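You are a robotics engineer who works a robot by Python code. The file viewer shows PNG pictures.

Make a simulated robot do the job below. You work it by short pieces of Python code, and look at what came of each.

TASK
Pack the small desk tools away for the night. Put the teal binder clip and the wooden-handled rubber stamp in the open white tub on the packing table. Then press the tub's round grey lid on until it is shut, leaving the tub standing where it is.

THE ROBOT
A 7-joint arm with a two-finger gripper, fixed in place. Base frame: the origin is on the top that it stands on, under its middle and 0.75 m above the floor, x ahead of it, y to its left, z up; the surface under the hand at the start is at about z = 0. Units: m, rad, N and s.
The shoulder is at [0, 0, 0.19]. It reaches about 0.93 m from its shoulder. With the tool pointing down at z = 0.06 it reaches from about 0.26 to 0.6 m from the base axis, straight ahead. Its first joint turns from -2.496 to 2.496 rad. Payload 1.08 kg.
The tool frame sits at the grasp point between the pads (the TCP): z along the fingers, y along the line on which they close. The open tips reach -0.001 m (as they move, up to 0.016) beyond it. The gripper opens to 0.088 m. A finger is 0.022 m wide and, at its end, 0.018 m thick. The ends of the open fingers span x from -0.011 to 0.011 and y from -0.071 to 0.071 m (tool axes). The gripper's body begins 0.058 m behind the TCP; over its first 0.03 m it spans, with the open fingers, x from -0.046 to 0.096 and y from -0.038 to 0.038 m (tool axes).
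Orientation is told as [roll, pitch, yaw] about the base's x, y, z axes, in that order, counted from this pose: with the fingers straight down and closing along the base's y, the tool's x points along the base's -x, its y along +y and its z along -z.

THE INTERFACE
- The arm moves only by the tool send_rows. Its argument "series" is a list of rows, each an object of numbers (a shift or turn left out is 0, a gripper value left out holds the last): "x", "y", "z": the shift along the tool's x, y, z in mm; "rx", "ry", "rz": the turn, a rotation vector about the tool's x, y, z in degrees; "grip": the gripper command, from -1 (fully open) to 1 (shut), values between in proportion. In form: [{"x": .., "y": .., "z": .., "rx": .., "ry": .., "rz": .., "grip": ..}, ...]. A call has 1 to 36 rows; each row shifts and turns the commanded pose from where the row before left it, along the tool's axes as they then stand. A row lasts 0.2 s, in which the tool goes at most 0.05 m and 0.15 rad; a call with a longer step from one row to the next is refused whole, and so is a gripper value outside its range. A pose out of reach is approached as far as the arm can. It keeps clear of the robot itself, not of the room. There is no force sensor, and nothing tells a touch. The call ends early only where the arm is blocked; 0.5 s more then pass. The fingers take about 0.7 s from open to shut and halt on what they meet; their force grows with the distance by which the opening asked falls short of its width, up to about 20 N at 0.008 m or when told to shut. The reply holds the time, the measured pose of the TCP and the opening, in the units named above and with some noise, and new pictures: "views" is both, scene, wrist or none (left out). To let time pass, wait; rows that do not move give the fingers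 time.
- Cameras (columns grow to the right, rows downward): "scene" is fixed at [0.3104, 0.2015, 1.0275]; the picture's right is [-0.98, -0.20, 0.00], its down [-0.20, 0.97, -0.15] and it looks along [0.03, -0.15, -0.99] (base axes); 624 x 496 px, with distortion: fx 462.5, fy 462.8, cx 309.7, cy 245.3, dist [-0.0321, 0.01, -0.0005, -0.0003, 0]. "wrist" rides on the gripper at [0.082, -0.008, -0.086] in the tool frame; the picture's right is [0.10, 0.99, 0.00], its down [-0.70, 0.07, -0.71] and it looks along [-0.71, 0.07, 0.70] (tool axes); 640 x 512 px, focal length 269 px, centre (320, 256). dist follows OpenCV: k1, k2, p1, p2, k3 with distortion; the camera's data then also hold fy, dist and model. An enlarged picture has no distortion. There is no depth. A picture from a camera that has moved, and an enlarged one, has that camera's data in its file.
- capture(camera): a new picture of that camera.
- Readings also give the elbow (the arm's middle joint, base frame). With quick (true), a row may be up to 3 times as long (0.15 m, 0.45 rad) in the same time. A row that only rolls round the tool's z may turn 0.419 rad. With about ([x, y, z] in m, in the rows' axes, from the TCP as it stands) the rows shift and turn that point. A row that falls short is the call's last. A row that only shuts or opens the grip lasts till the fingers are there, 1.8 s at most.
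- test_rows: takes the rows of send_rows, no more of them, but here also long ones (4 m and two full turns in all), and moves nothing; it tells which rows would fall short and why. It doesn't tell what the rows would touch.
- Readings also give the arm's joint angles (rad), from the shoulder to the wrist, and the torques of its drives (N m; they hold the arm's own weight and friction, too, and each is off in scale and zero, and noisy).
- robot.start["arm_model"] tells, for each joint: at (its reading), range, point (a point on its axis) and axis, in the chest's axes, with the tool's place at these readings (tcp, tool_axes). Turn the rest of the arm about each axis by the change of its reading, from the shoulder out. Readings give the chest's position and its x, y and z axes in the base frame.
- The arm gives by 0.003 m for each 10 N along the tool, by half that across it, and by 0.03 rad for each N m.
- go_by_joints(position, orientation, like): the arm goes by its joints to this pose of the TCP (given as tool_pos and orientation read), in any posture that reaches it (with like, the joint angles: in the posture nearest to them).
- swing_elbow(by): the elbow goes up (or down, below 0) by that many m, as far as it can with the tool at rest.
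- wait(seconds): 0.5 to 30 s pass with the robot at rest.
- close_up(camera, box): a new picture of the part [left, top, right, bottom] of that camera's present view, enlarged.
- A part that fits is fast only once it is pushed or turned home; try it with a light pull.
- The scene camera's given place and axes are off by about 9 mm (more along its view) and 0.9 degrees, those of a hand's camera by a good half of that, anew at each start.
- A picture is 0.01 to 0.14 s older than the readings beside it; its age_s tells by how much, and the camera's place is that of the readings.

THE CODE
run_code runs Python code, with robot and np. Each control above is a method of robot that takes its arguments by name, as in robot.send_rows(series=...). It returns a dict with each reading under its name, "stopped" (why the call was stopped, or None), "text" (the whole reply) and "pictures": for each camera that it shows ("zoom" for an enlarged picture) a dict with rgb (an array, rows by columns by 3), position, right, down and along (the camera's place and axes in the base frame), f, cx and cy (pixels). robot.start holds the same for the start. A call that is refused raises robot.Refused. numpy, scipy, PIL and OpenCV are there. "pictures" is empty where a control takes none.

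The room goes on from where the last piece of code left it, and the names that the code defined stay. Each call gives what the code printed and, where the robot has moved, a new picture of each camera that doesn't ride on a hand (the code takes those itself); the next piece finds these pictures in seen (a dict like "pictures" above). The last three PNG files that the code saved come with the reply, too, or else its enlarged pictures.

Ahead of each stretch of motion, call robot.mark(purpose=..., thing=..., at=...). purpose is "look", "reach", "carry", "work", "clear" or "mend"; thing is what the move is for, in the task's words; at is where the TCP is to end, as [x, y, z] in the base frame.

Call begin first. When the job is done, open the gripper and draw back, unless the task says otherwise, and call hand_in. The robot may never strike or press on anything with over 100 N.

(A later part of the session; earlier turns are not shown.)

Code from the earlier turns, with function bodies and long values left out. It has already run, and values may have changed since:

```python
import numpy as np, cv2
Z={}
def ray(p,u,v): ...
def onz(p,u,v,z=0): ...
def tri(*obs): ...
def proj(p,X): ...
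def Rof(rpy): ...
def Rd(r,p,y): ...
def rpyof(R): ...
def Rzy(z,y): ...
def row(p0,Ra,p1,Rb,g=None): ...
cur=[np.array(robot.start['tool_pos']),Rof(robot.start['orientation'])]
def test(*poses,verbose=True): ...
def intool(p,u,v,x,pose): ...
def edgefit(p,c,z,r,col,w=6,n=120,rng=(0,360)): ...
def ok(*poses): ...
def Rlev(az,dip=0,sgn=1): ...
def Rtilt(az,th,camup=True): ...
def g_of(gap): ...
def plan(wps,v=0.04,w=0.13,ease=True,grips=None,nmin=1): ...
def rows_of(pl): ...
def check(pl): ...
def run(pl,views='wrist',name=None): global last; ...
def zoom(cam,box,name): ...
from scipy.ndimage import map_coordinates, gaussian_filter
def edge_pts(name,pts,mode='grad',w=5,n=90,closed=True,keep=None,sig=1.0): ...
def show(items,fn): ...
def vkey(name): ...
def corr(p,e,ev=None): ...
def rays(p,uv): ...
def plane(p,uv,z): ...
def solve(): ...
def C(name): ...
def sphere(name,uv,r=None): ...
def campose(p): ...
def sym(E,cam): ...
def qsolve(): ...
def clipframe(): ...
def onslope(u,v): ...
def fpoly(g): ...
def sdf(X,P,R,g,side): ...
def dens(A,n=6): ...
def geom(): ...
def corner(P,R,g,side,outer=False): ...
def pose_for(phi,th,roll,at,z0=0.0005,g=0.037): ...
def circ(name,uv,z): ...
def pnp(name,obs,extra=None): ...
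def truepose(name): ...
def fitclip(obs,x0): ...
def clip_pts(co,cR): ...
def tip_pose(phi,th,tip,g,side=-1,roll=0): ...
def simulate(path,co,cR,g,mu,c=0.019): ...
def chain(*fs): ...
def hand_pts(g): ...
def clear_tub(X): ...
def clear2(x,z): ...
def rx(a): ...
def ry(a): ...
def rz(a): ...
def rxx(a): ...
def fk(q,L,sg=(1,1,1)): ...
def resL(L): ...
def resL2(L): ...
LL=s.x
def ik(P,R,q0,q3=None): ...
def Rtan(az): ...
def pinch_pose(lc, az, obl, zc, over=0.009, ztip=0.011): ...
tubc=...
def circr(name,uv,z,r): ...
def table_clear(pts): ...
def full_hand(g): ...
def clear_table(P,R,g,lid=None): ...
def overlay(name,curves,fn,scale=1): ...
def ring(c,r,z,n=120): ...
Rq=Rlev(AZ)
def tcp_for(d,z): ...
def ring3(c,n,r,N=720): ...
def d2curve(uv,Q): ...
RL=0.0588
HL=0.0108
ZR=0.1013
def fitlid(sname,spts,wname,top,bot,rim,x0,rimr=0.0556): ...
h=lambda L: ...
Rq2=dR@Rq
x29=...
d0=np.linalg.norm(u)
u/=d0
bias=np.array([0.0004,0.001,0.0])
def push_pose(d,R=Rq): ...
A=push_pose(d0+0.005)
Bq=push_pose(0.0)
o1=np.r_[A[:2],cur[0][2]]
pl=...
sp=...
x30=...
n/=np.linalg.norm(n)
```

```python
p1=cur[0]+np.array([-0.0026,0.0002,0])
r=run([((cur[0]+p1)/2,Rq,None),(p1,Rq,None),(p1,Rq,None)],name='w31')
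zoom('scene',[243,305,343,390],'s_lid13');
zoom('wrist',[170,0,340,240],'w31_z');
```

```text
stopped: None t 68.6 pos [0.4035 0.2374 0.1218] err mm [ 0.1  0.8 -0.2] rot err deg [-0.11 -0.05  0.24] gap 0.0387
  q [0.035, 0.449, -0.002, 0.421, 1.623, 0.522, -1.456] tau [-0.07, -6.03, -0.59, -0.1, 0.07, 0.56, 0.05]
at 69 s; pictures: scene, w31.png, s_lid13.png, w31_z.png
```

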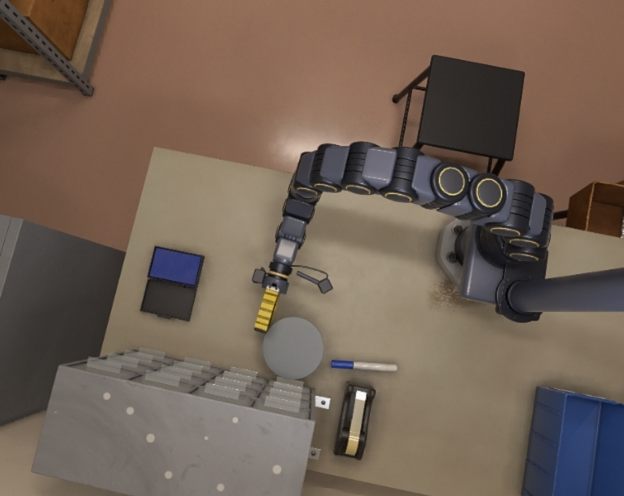

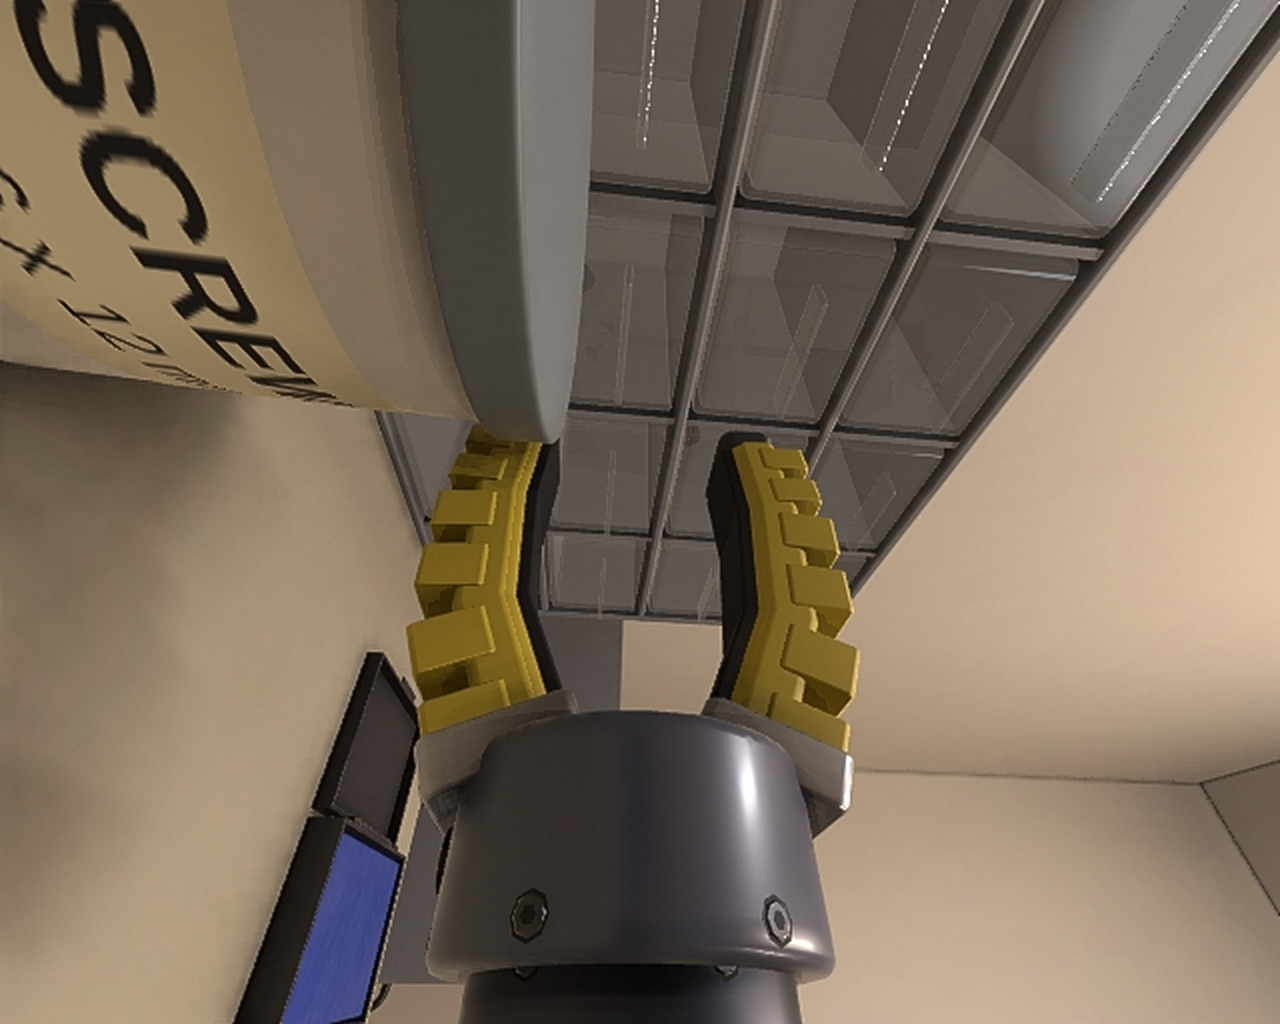

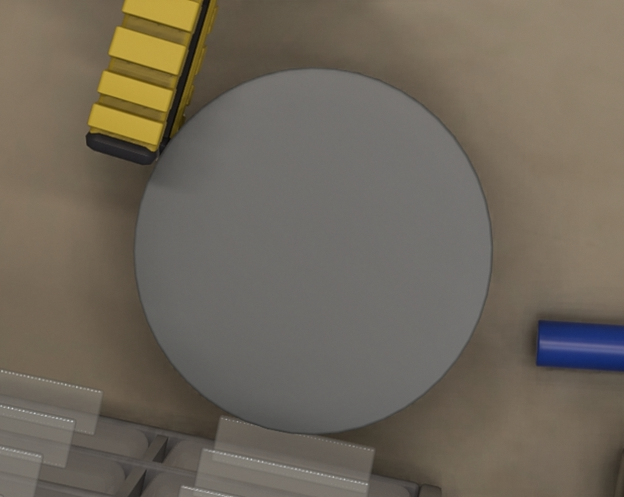

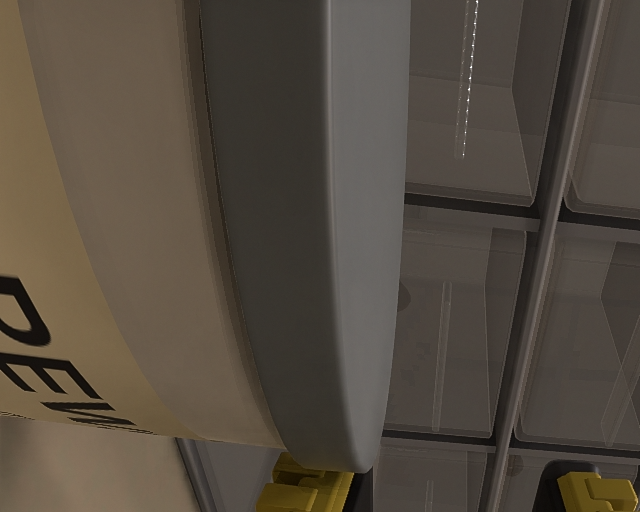

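```python
sp=edge_pts('s_lid13',[(135,250),(492,250),(314,68),(314,433),(187,121),(440,121),(440,379),(187,379)],w=4,keep=lambda u,v:not(u<200 and v<170) and v<415)
x31=fitlid('s_lid13',sp,'w31',h([(517,10),(518,150),(523,280),(534,380),(594,10),(590,150),(582,290),(571,380)]),h([(399,10),(408,130),(428,250),(452,360),(470,410)]),[],[0.341,0.273,0.104,0.0,0.0])
n=np.array([x31[3],x31[4],1]);n/=np.linalg.norm(n)
overlay('w31_z',[(ring3(x31[:3],n,RL,240),(255,0,0)),(ring3(x31[:3]-n*HL,n,RL,240),(0,255,0)),(ring(tubc,0.0556,ZR,240),(0,0,255)),(ring(tubc,0.0556,0.085,240),(0,255,255))],'ov1.png',2)
```

```text
lid top centre [0.3403 0.2732 0.1026] offset mm [-1.6  1. ] normal deg [ 0.1 -0.3] cam [ 0.8 -0.3 -1.   0.3  0.3  0.2] maxres 1.4
at 69 s; pictures: ov1.png
```

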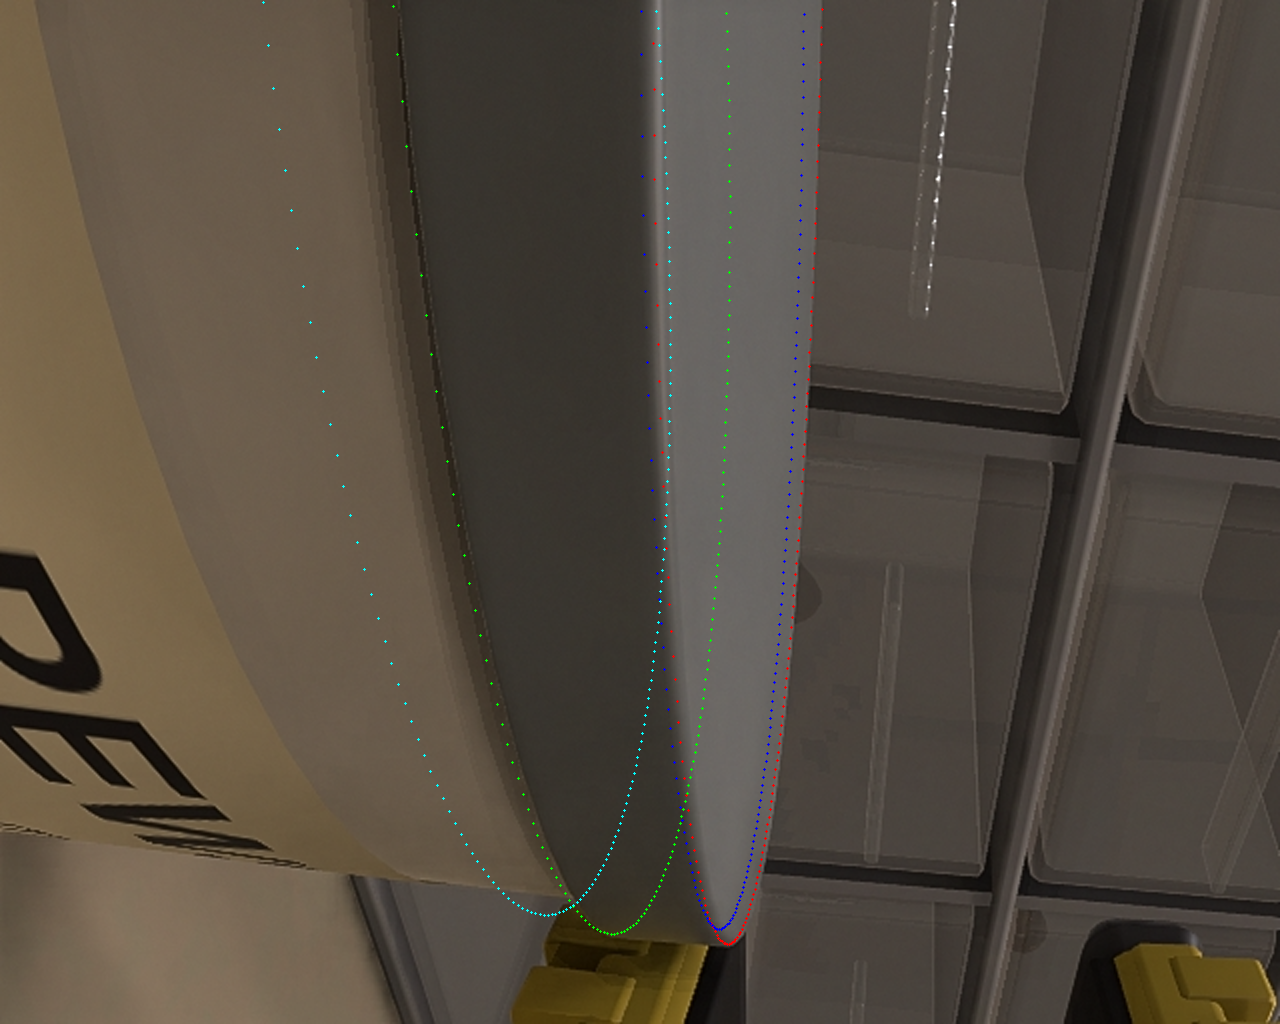

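```python
lidc=x31[:2].copy();Rd5=Rd(0,0,-5)
pl=plan([(cur[0]+[0.008,-0.006,0.022],Rlev(85,8)),([0.375,0.245,0.165],Rlev(85,50)),(np.r_[lidc,0.145],Rlev(85,86)),(np.r_[lidc,0.125],Rd5)],v=0.025,w=0.135)
pl=[(p,R,(1.0 if i>=4 else None)) for i,(p,R,g) in enumerate(pl)]
def clear_lid(P,R,g):
    X=full_hand(g)@R.T+P
    return round(1000*float(np.hypot(np.maximum(np.linalg.norm(X[:,:2]-lidc,axis=1)-0.0592,0),np.maximum(X[:,2]-0.1026,0)).min()),1)
check(pl);print([clear_lid(p,R,0.037) for p,R,g in pl])
robot.mark(purpose='reach',thing='round grey lid',at=[float(lidc[0]),float(lidc[1]),0.118])
r=run(pl,name='w32')
print(campose(Z['w32'])[0])
```

```text
15 rows: every row is in reach
[2.2, 12.0, 16.4, 19.3, 22.3, 25.9, 29.7, 32.3, 33.7, 33.7, 32.4, 29.8, 25.6, 13.2, 7.9]
stopped: None t 72.1 pos [0.3387 0.2738 0.1245] err mm [-1.6  0.6 -0.5] rot err deg [ 0.16 -0.19  0.07] gap 0.0001
  q [-0.159, 0.232, -0.543, 0.346, 0.967, 0.323, 0.443] tau [-0.06, -5.15, 2.35, -1.06, 0.06, 0.08, -0.02]
[0.3384 0.2724 0.1245]
at 72 s; pictures: scene, w32.png
```

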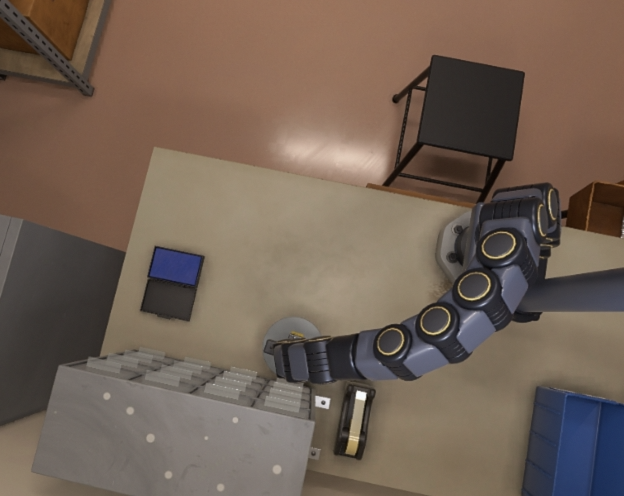

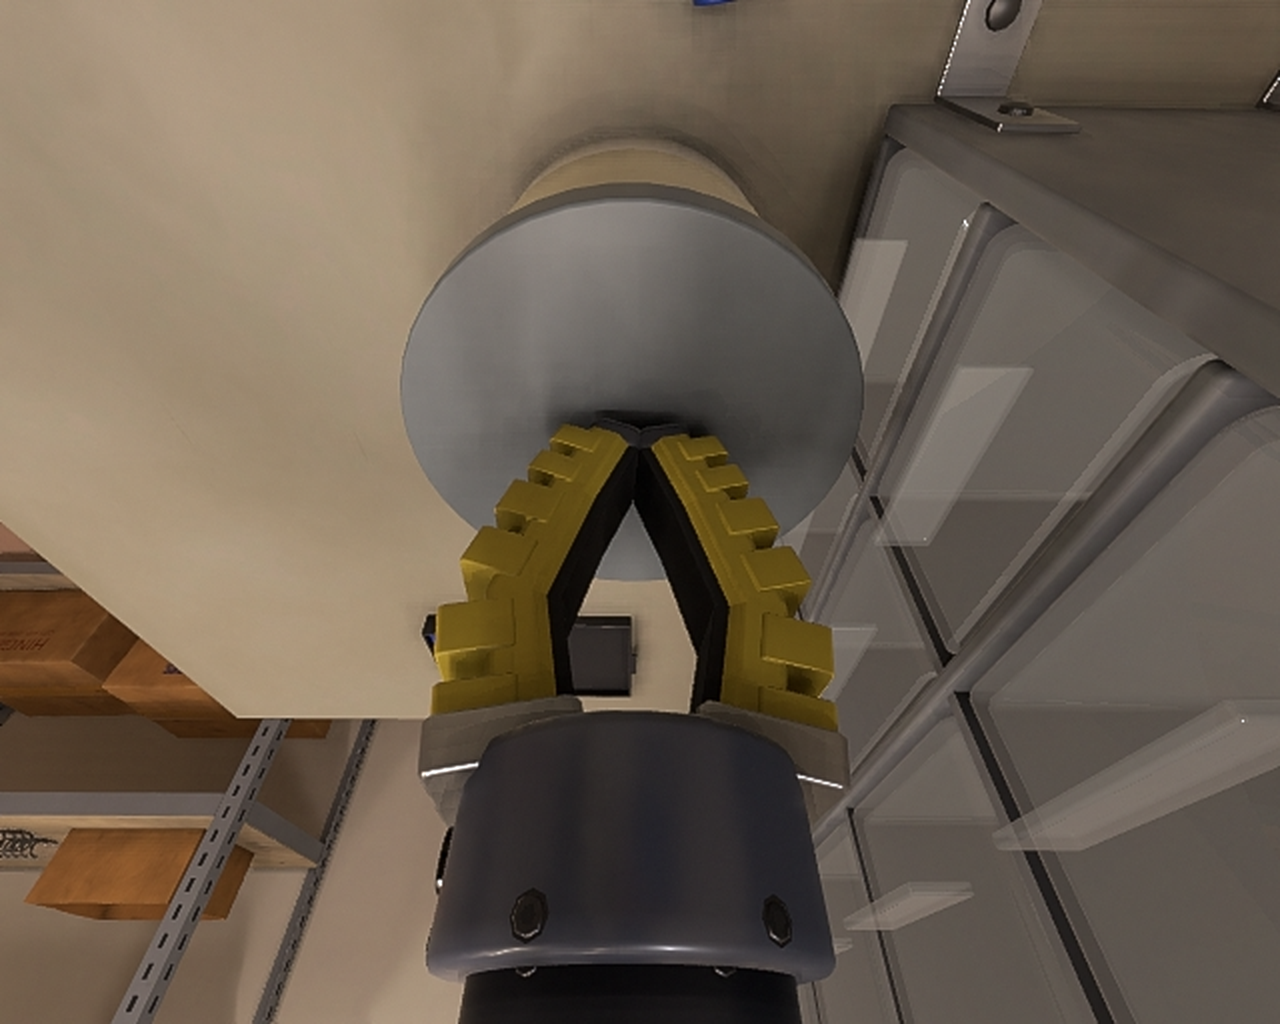

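```python
zoom('wrist',[190,55,440,255],'w32_z');zoom('scene',[250,308,310,356],'s_pre')
tau0=np.array(last['joint torques']);MULT=np.array([1,3,2,4,1,3,1])
def force(r):
    q=np.array(r['joint angles']);J=np.array([(fk(q+1e-5*np.eye(7)[i],LL)[0][-1]-fk(q,LL)[0][-1])/1e-5/MULT[i] for i in range(7)])
    dt=np.array(r['joint torques'])-tau0
    return np.linalg.lstsq(J,-dt,rcond=None)[0],np.round(dt,2),np.round(J[:,2],3)
base_=np.r_[lidc+[0.001,0],0]
robot.mark(purpose='work',thing='round grey lid',at=[float(lidc[0]),float(lidc[1]),0.109])
r=run([(base_+[0,0,z],Rd5,None) for z in (0.121,0.118,0.1155,0.113,0.111,0.109,0.109)],name='w33')
print(force(r))
```

```text
stopped: None t 73.6 pos [0.3412 0.2736 0.1163] err mm [-0.1  0.4  7.3] rot err deg [ 0.2  -0.31  0.19] gap 0.0001
  q [-0.223, 0.248, -0.482, 0.36, 0.874, 0.3, 0.449] tau [-1.37, 13.03, -2.96, 5.54, 0.55, 0.42, 0.04]
(array([-0.614 , -3.2965, 48.8901]), array([-1.31, 18.18, -5.31,  6.6 ,  0.49,  0.34,  0.06]), array([ 0.   , -0.376,  0.129, -0.149, -0.   , -0.022,  0.   ]))
at 74 s; pictures: scene, w32_z.png, s_pre.png, w33.png
```

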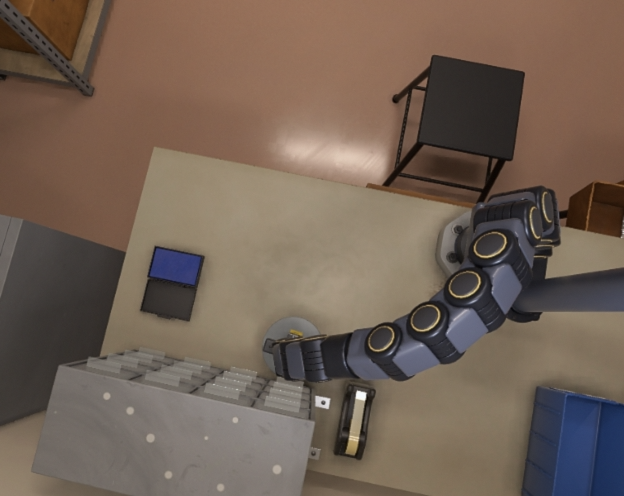

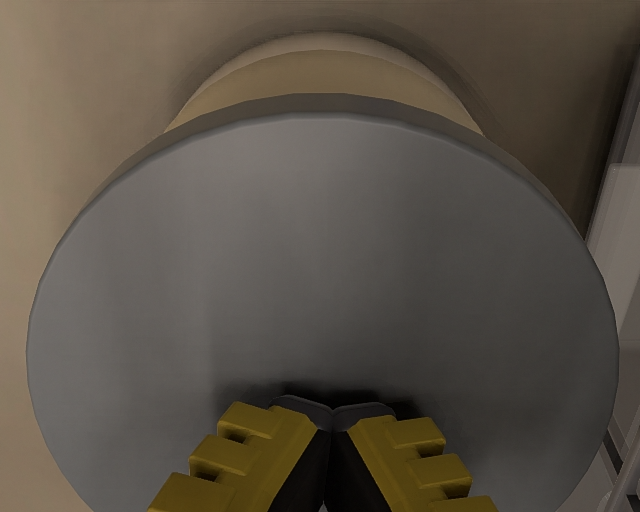

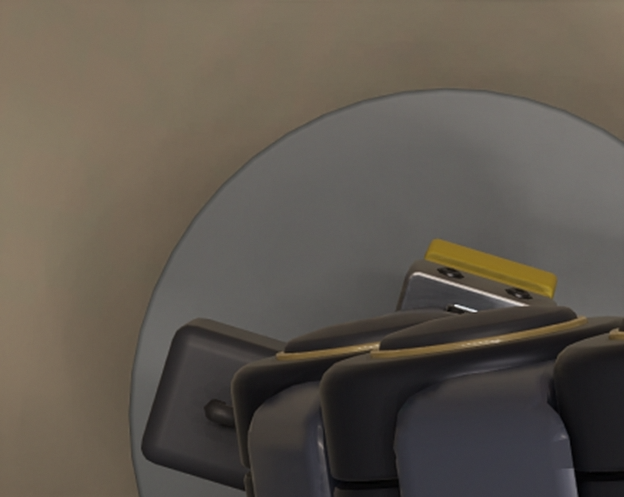

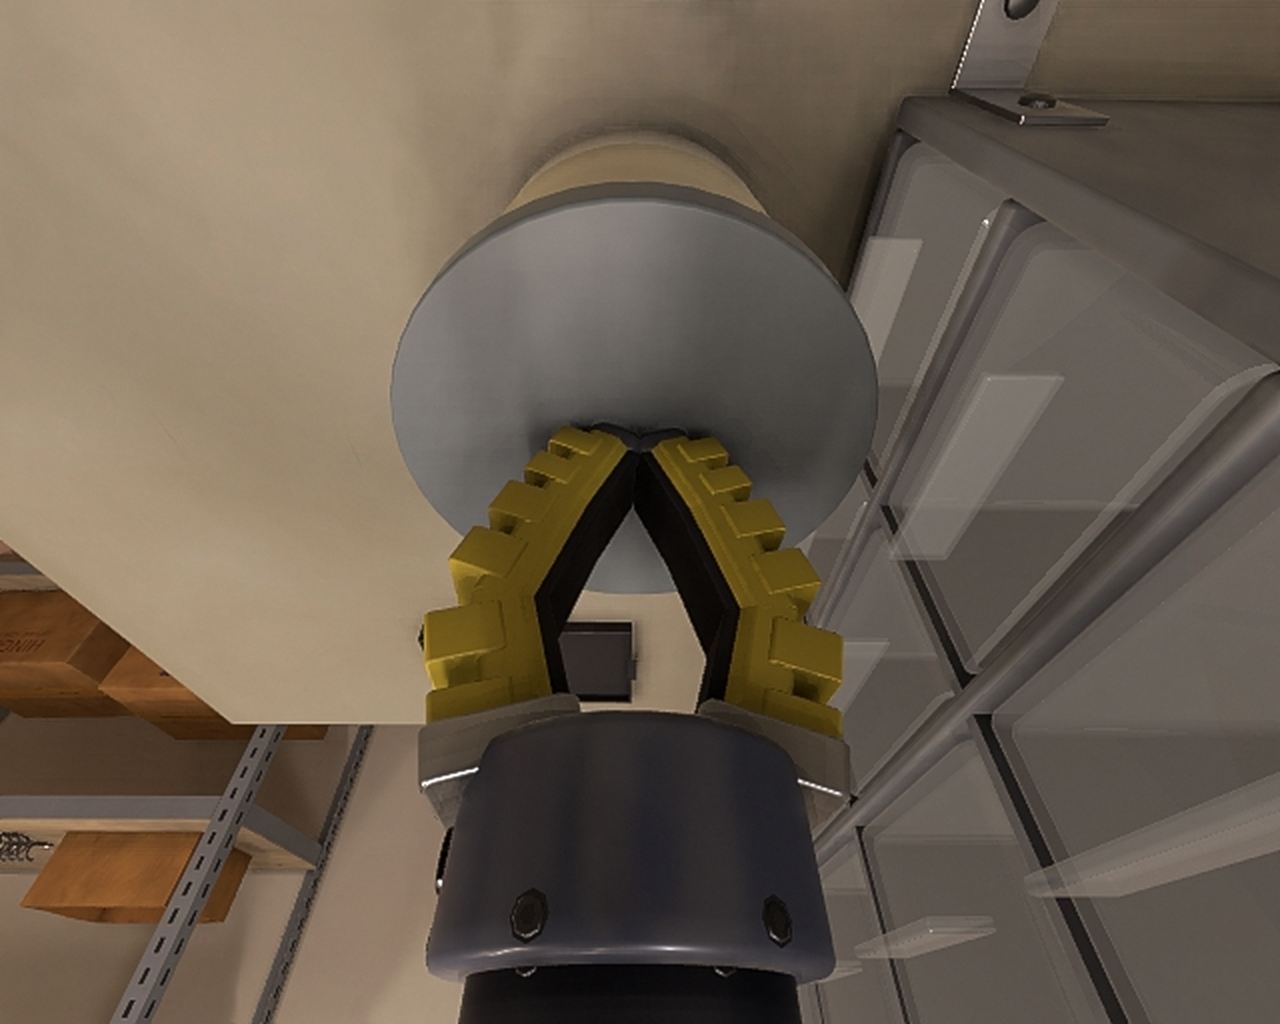

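```python
zoom('wrist',[190,55,440,255],'w33_z');zoom('scene',[250,308,310,356],'s_post')
for n in ['s_pre','s_post']:
    e=edge_pts(n,[(130,420),(150,310),(215,190),(320,113),(445,89),(560,110),(620,140),(760,420),(445,750)],w=6,n=200,keep=lambda u,v:v<440 and u<615)
    print(n,circr(n,e,0.1026,0.0588))
for n,z,pts,foot in [('w32','w32_z',[(27,355),(618,360),(320,117),(100,205),(545,210),(70,490),(580,490)],None),('w33','w33_z',None,None)]:
    c=C(z)
    guess=proj(c,ring(lidc,0.0588,0.1026,13)[:-1])
    e=edge_pts(z,guess,w=12,n=200,keep=lambda u,v:v>270 and v<490)
    X,_=plane(c,e,0.1026)
    # diameter seen across the picture gives the lid's distance
    print(n,campose(Z[n])[0],circ(z,e,0.1026))
```

```text
s_pre (array([0.3405, 0.273 ]), np.float64(0.00026596546038448943))
s_post (array([0.3411, 0.2729]), np.float64(0.00031358218672666074))
w32 [0.3384 0.2724 0.1245] (array([0.341 , 0.272 , 0.0598]), np.float64(0.00048633241708243886))
w33 [0.3402 0.2728 0.1158] (array([0.3393, 0.2728, 0.0591]), np.float64(0.00033252383983742724))
at 74 s; pictures: w33_z.png, s_post.png
```

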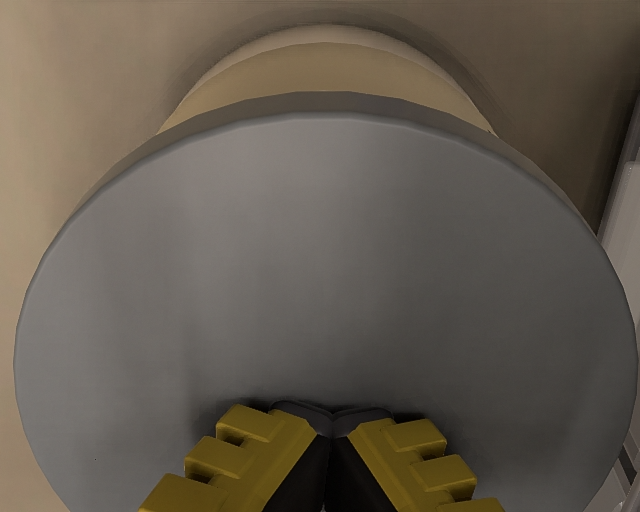

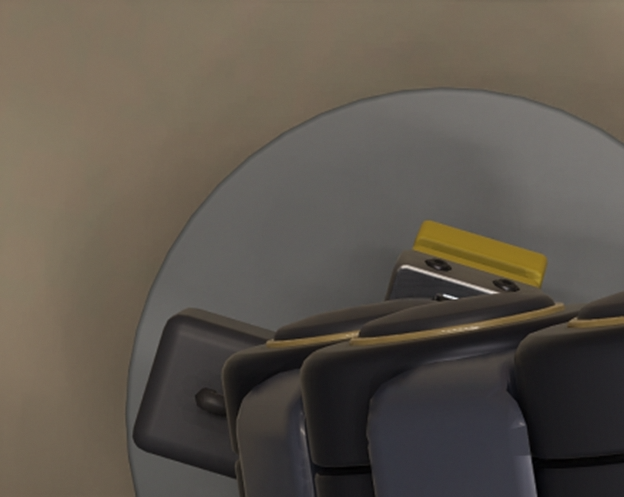

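```python
def vedge(name,u,v0,w=5):
    img=gaussian_filter(Z[name]['rgb'].astype(float),(0.8,4,0));s=np.arange(v0-w,v0+w,0.1)
    pr=np.stack([map_coordinates(img[...,k],[s,np.full(len(s),u)],order=3) for k in range(3)],1)
    return s[np.linalg.norm(np.gradient(pr,axis=0),axis=1).argmax()]+0.5
for n,vs in [('w32_z',(32,49,93)),('w33_z',(24,42,91))]:
    c=C(n);out=[]
    for v0,z in zip(vs,(0.001,0.018,0.0918)):
        us=np.arange(300,351,10);vv=[vedge(n,u,v0,4) for u in us]
        X,_=plane(c,np.c_[us,vv],z);out.append((np.round(np.mean(vv),2),round(1000*X[:,0].mean(),2)))
    print(n,out,'lid - label',round(out[2][1]-out[1][1],2),np.degrees(rpyof(campose(Z[n])[1])))
```

```text
w32_z [(np.float64(33.43), np.float64(289.86)), (np.float64(50.58), np.float64(290.2)), (np.float64(93.25), np.float64(280.99))] lid - label -9.21 [ 0.2708 -0.276  -4.9807]
w33_z [(np.float64(25.8), np.float64(288.57)), (np.float64(43.1), np.float64(288.87)), (np.float64(91.33), np.float64(280.43))] lid - label -8.44 [ 0.3443 -0.3016 -4.9503]
at 74 s; pictures: none, as the robot has not moved
```

```python
r=run([(base_+[0,0,z],Rd5,None) for z in (0.1078,0.1072,0.1072)],name='w34')
print(force(r))
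zoom('scene',[250,308,310,356],'s_post2')
e=edge_pts('s_post2',[(130,420),(150,310),(215,190),(320,113),(445,89),(560,110),(620,140),(760,420),(445,750)],w=7,n=200,keep=lambda u,v:v<440 and u<615)
print(circr('s_post2',e,0.1026,0.0588))
```

```text
stopped: None t 74.3 pos [0.3414 0.2741 0.1158] err mm [0.1 0.9 8.6] rot err deg [ 0.2  -0.31  0.19] gap 0.0001
  q [-0.223, 0.25, -0.483, 0.358, 0.873, 0.3, 0.452] tau [-1.4, 17.4, -3.98, 6.06, 0.62, -0.13, 0.06]
(array([-4.2062, -6.3818, 62.5709]), array([-1.34, 22.55, -6.33,  7.12,  0.56, -0.21,  0.08]), array([ 0.   , -0.376,  0.13 , -0.15 ,  0.   , -0.022,  0.   ]))
(array([0.3413, 0.2732]), np.float64(0.0003319572651835031))
at 74 s; pictures: scene, w34.png, s_post2.png
```

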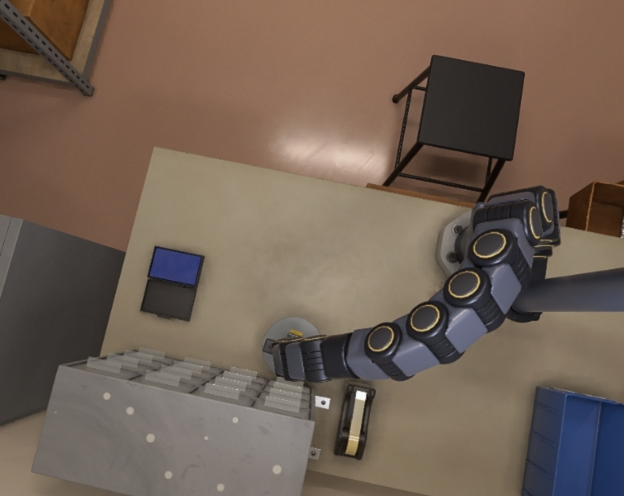

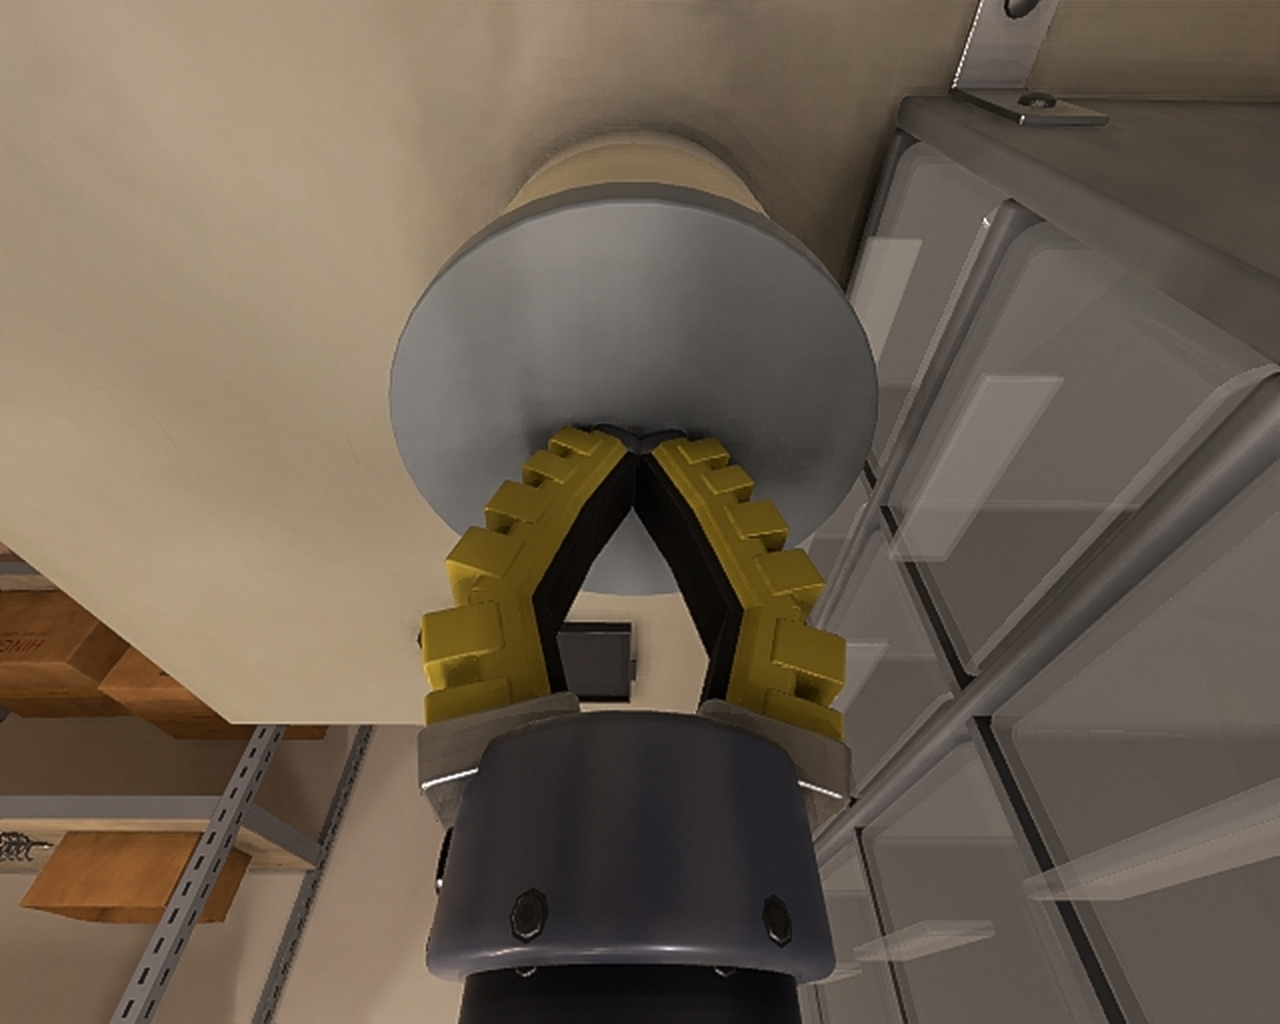

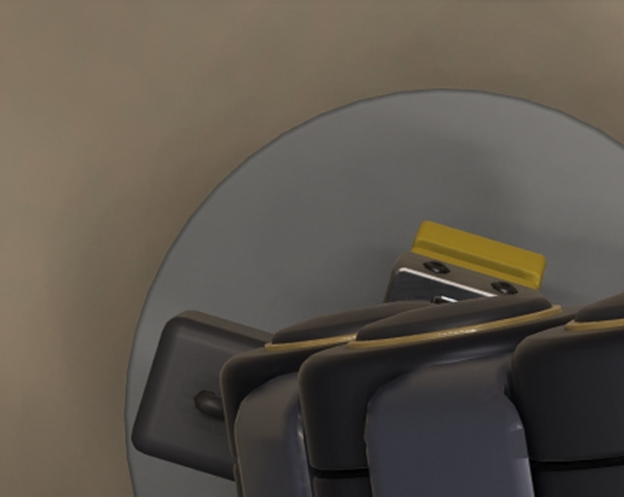

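```python
end=np.array([0.33,0.13,0.21])
robot.mark(purpose='clear',thing='round grey lid',at=[float(x) for x in end])
pl=plan([(base_+[0,0,0.145],Rd5),([0.338,0.22,0.195],Rd5),(end,Rd(0,0,5))],v=0.03)
pl=[(p,R,(-1.0 if p[1]<0.235 else None)) for p,R,g in pl]
check(pl)
r=run(pl,name='w35')
zoom('scene',[243,305,343,390],'s_final')
zoom('wrist',[430,120,640,330],'w_final');
```

```text
9 rows: every row is in reach
stopped: None t 76.5 pos [0.3289 0.1302 0.2089] err mm [-1.1  0.2 -1.1] rot err deg [ 0.12 -0.05 -0.13] gap 0.088
  q [-0.213, 0.12, -0.291, 0.494, 0.728, 0.297, -0.155] tau [-0.32, -4.66, 0.57, -1.56, -0.01, 0.05, 0.05]
at 77 s; pictures: scene, w35.png, s_final.png, w_final.png
```

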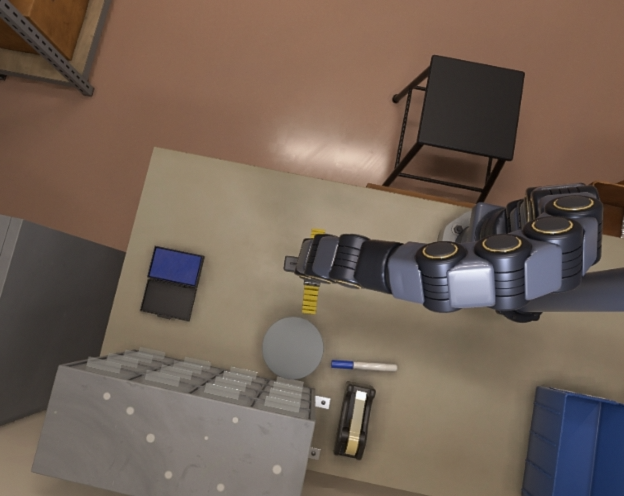

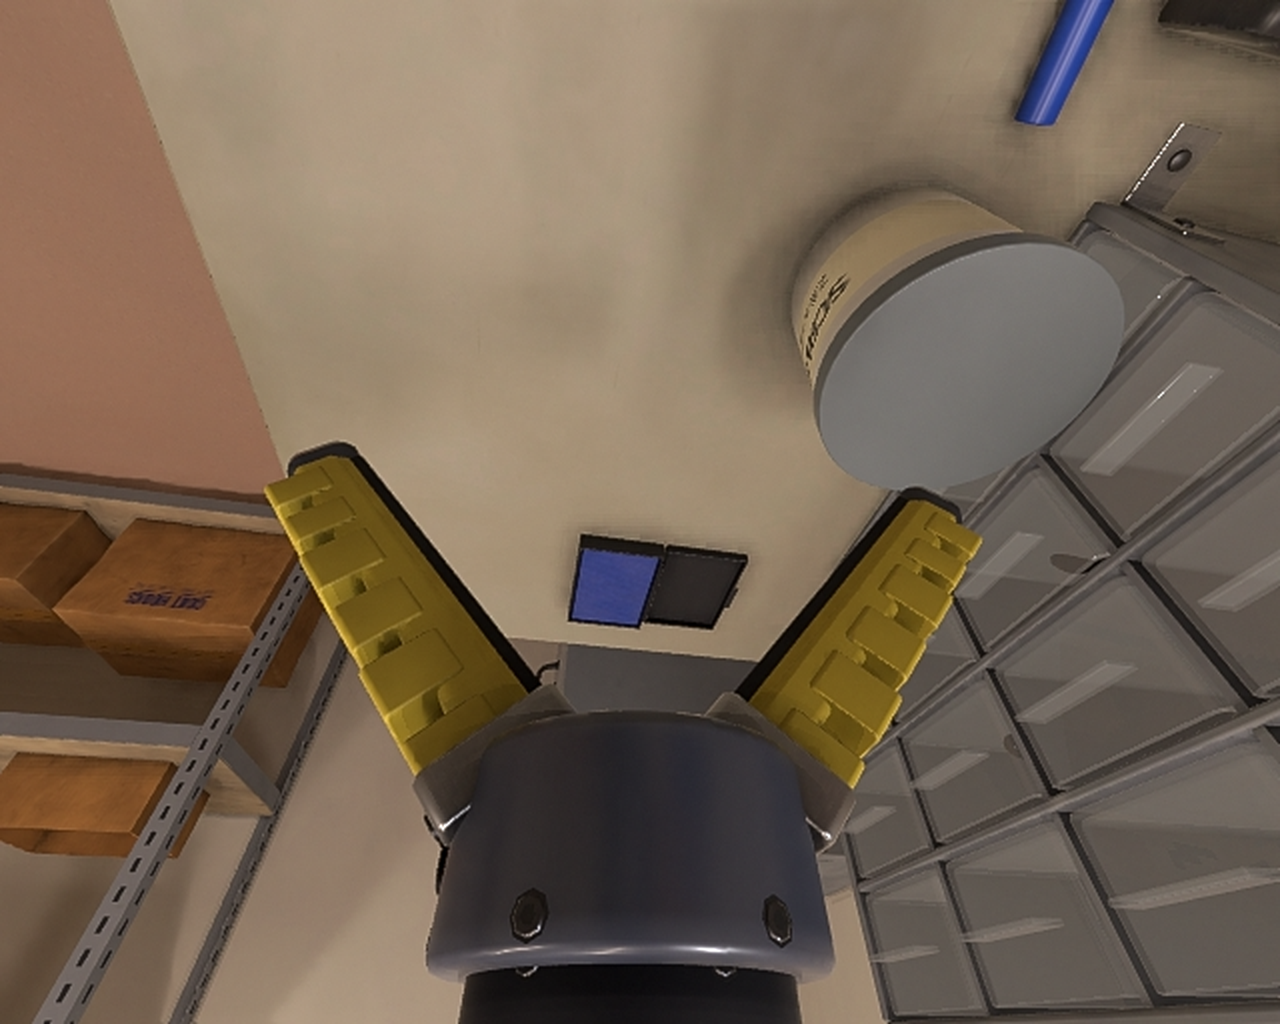

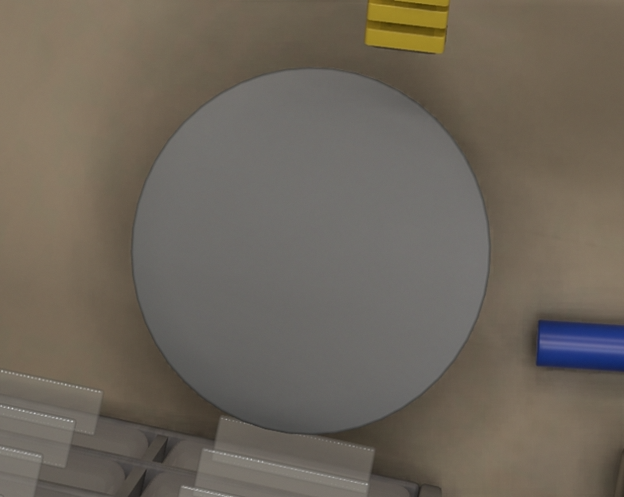

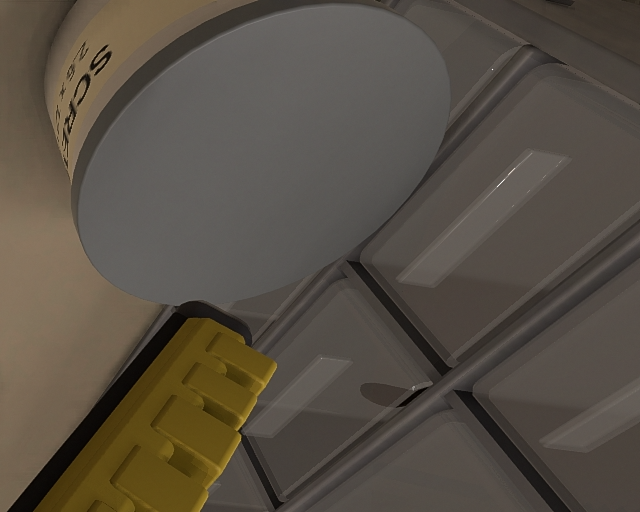

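```python
sp=edge_pts('s_final',[(132,250),(490,250),(311,68),(311,433),(184,121),(438,121),(438,379),(184,379)],w=4,keep=lambda u,v:v<415)
xf=fitlid('s_final',sp,'w_final',[(79,215),(100,140),(170,60),(250,18),(330,4),(420,25),(450,90),(425,175),(350,250),(130,295),(90,258)],[],[],[0.341,0.273,0.103,0,0])
print('from the tub\'s first place, mm',np.round((xf[:2]-[0.3395,0.2738])*1000,1))
```

```text
lid top centre [0.3408 0.2732 0.1049] offset mm [-1.1  1. ] normal deg [-1.  -0.7] cam [ 0.5  0.5  0.7 -0.5  0.1  0.3] maxres 1.9
from the tub's first place, mm [ 1.3 -0.6]
at 77 s; pictures: none, as the robot has not moved
```

```python
kp=lambda u,v:not(u<200 and v<170) and v<415
for n,pts in [('s_lid13',[(135,250),(492,250),(314,68),(314,433),(187,121),(440,121),(440,379),(187,379)]),('s_final',[(132,250),(490,250),(311,68),(311,433),(184,121),(438,121),(438,379),(184,379)])]:
    e=edge_pts(n,pts,w=4,n=360,keep=kp);x,sd=circ(n,e,0.1026);print(n,np.round(x*1000,2),sd,Z[n]['f'])
zoom('wrist',[385,80,575,260],'w_final2')
c=C('w_final2')
n_=np.array([0,0,1.])
overlay('w_final2',[(ring(xf[:2],0.0586,0.1026,240),(255,0,0)),(ring(xf[:2],0.0590,0.0918,240),(0,255,0)),(ring(xf[:2],0.052,0.0,240),(0,0,255))],'ov1.png',2)
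print(campose(Z['w_final2'])[0],last['tool_pos'],cur[0])
```

```text
s_lid13 [340.28 273.27  58.95] 7.84555653255554e-05 2688.2
s_final [341.   273.4   58.94] 0.00010378739375825494 2688.2
[0.3295 0.1306 0.2091] [0.3289, 0.1302, 0.2089] [0.33 0.13 0.21]
at 77 s; pictures: w_final2.png, ov1.png
```

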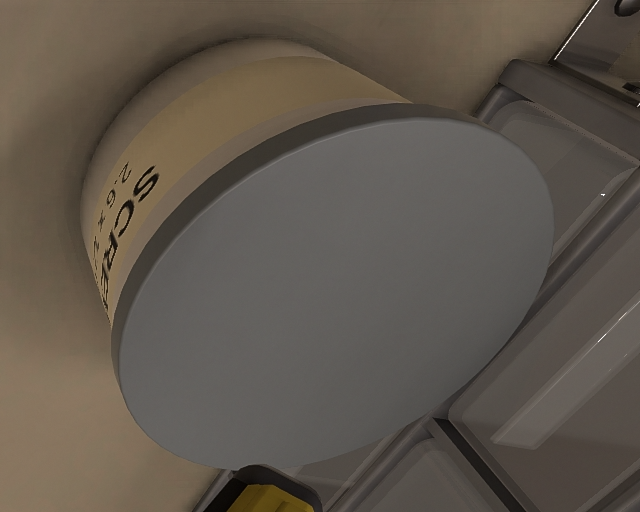

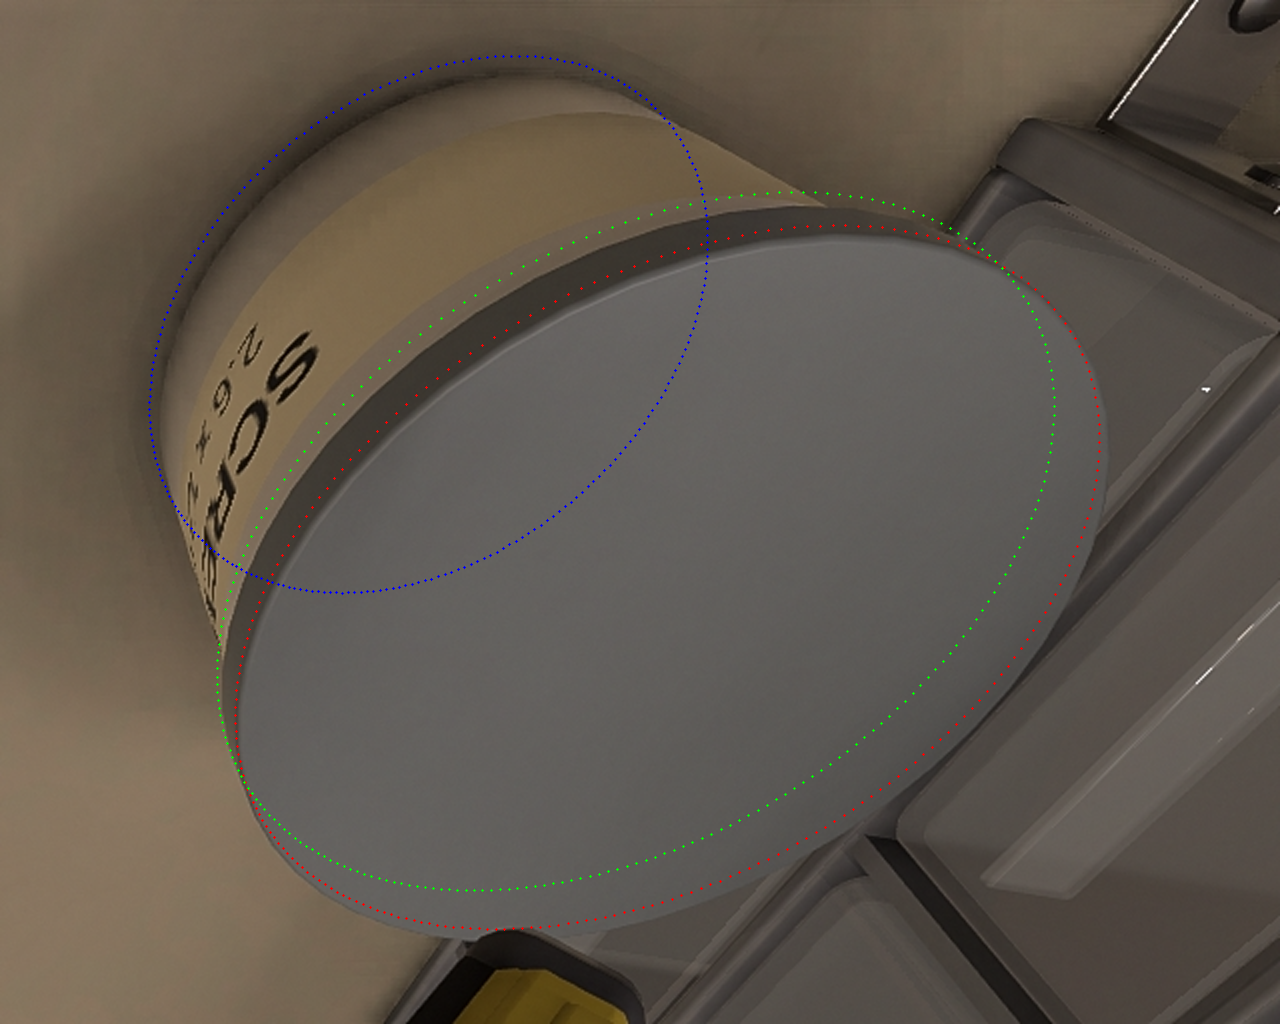

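Request:
hand_in()

```text
Handed in.
```

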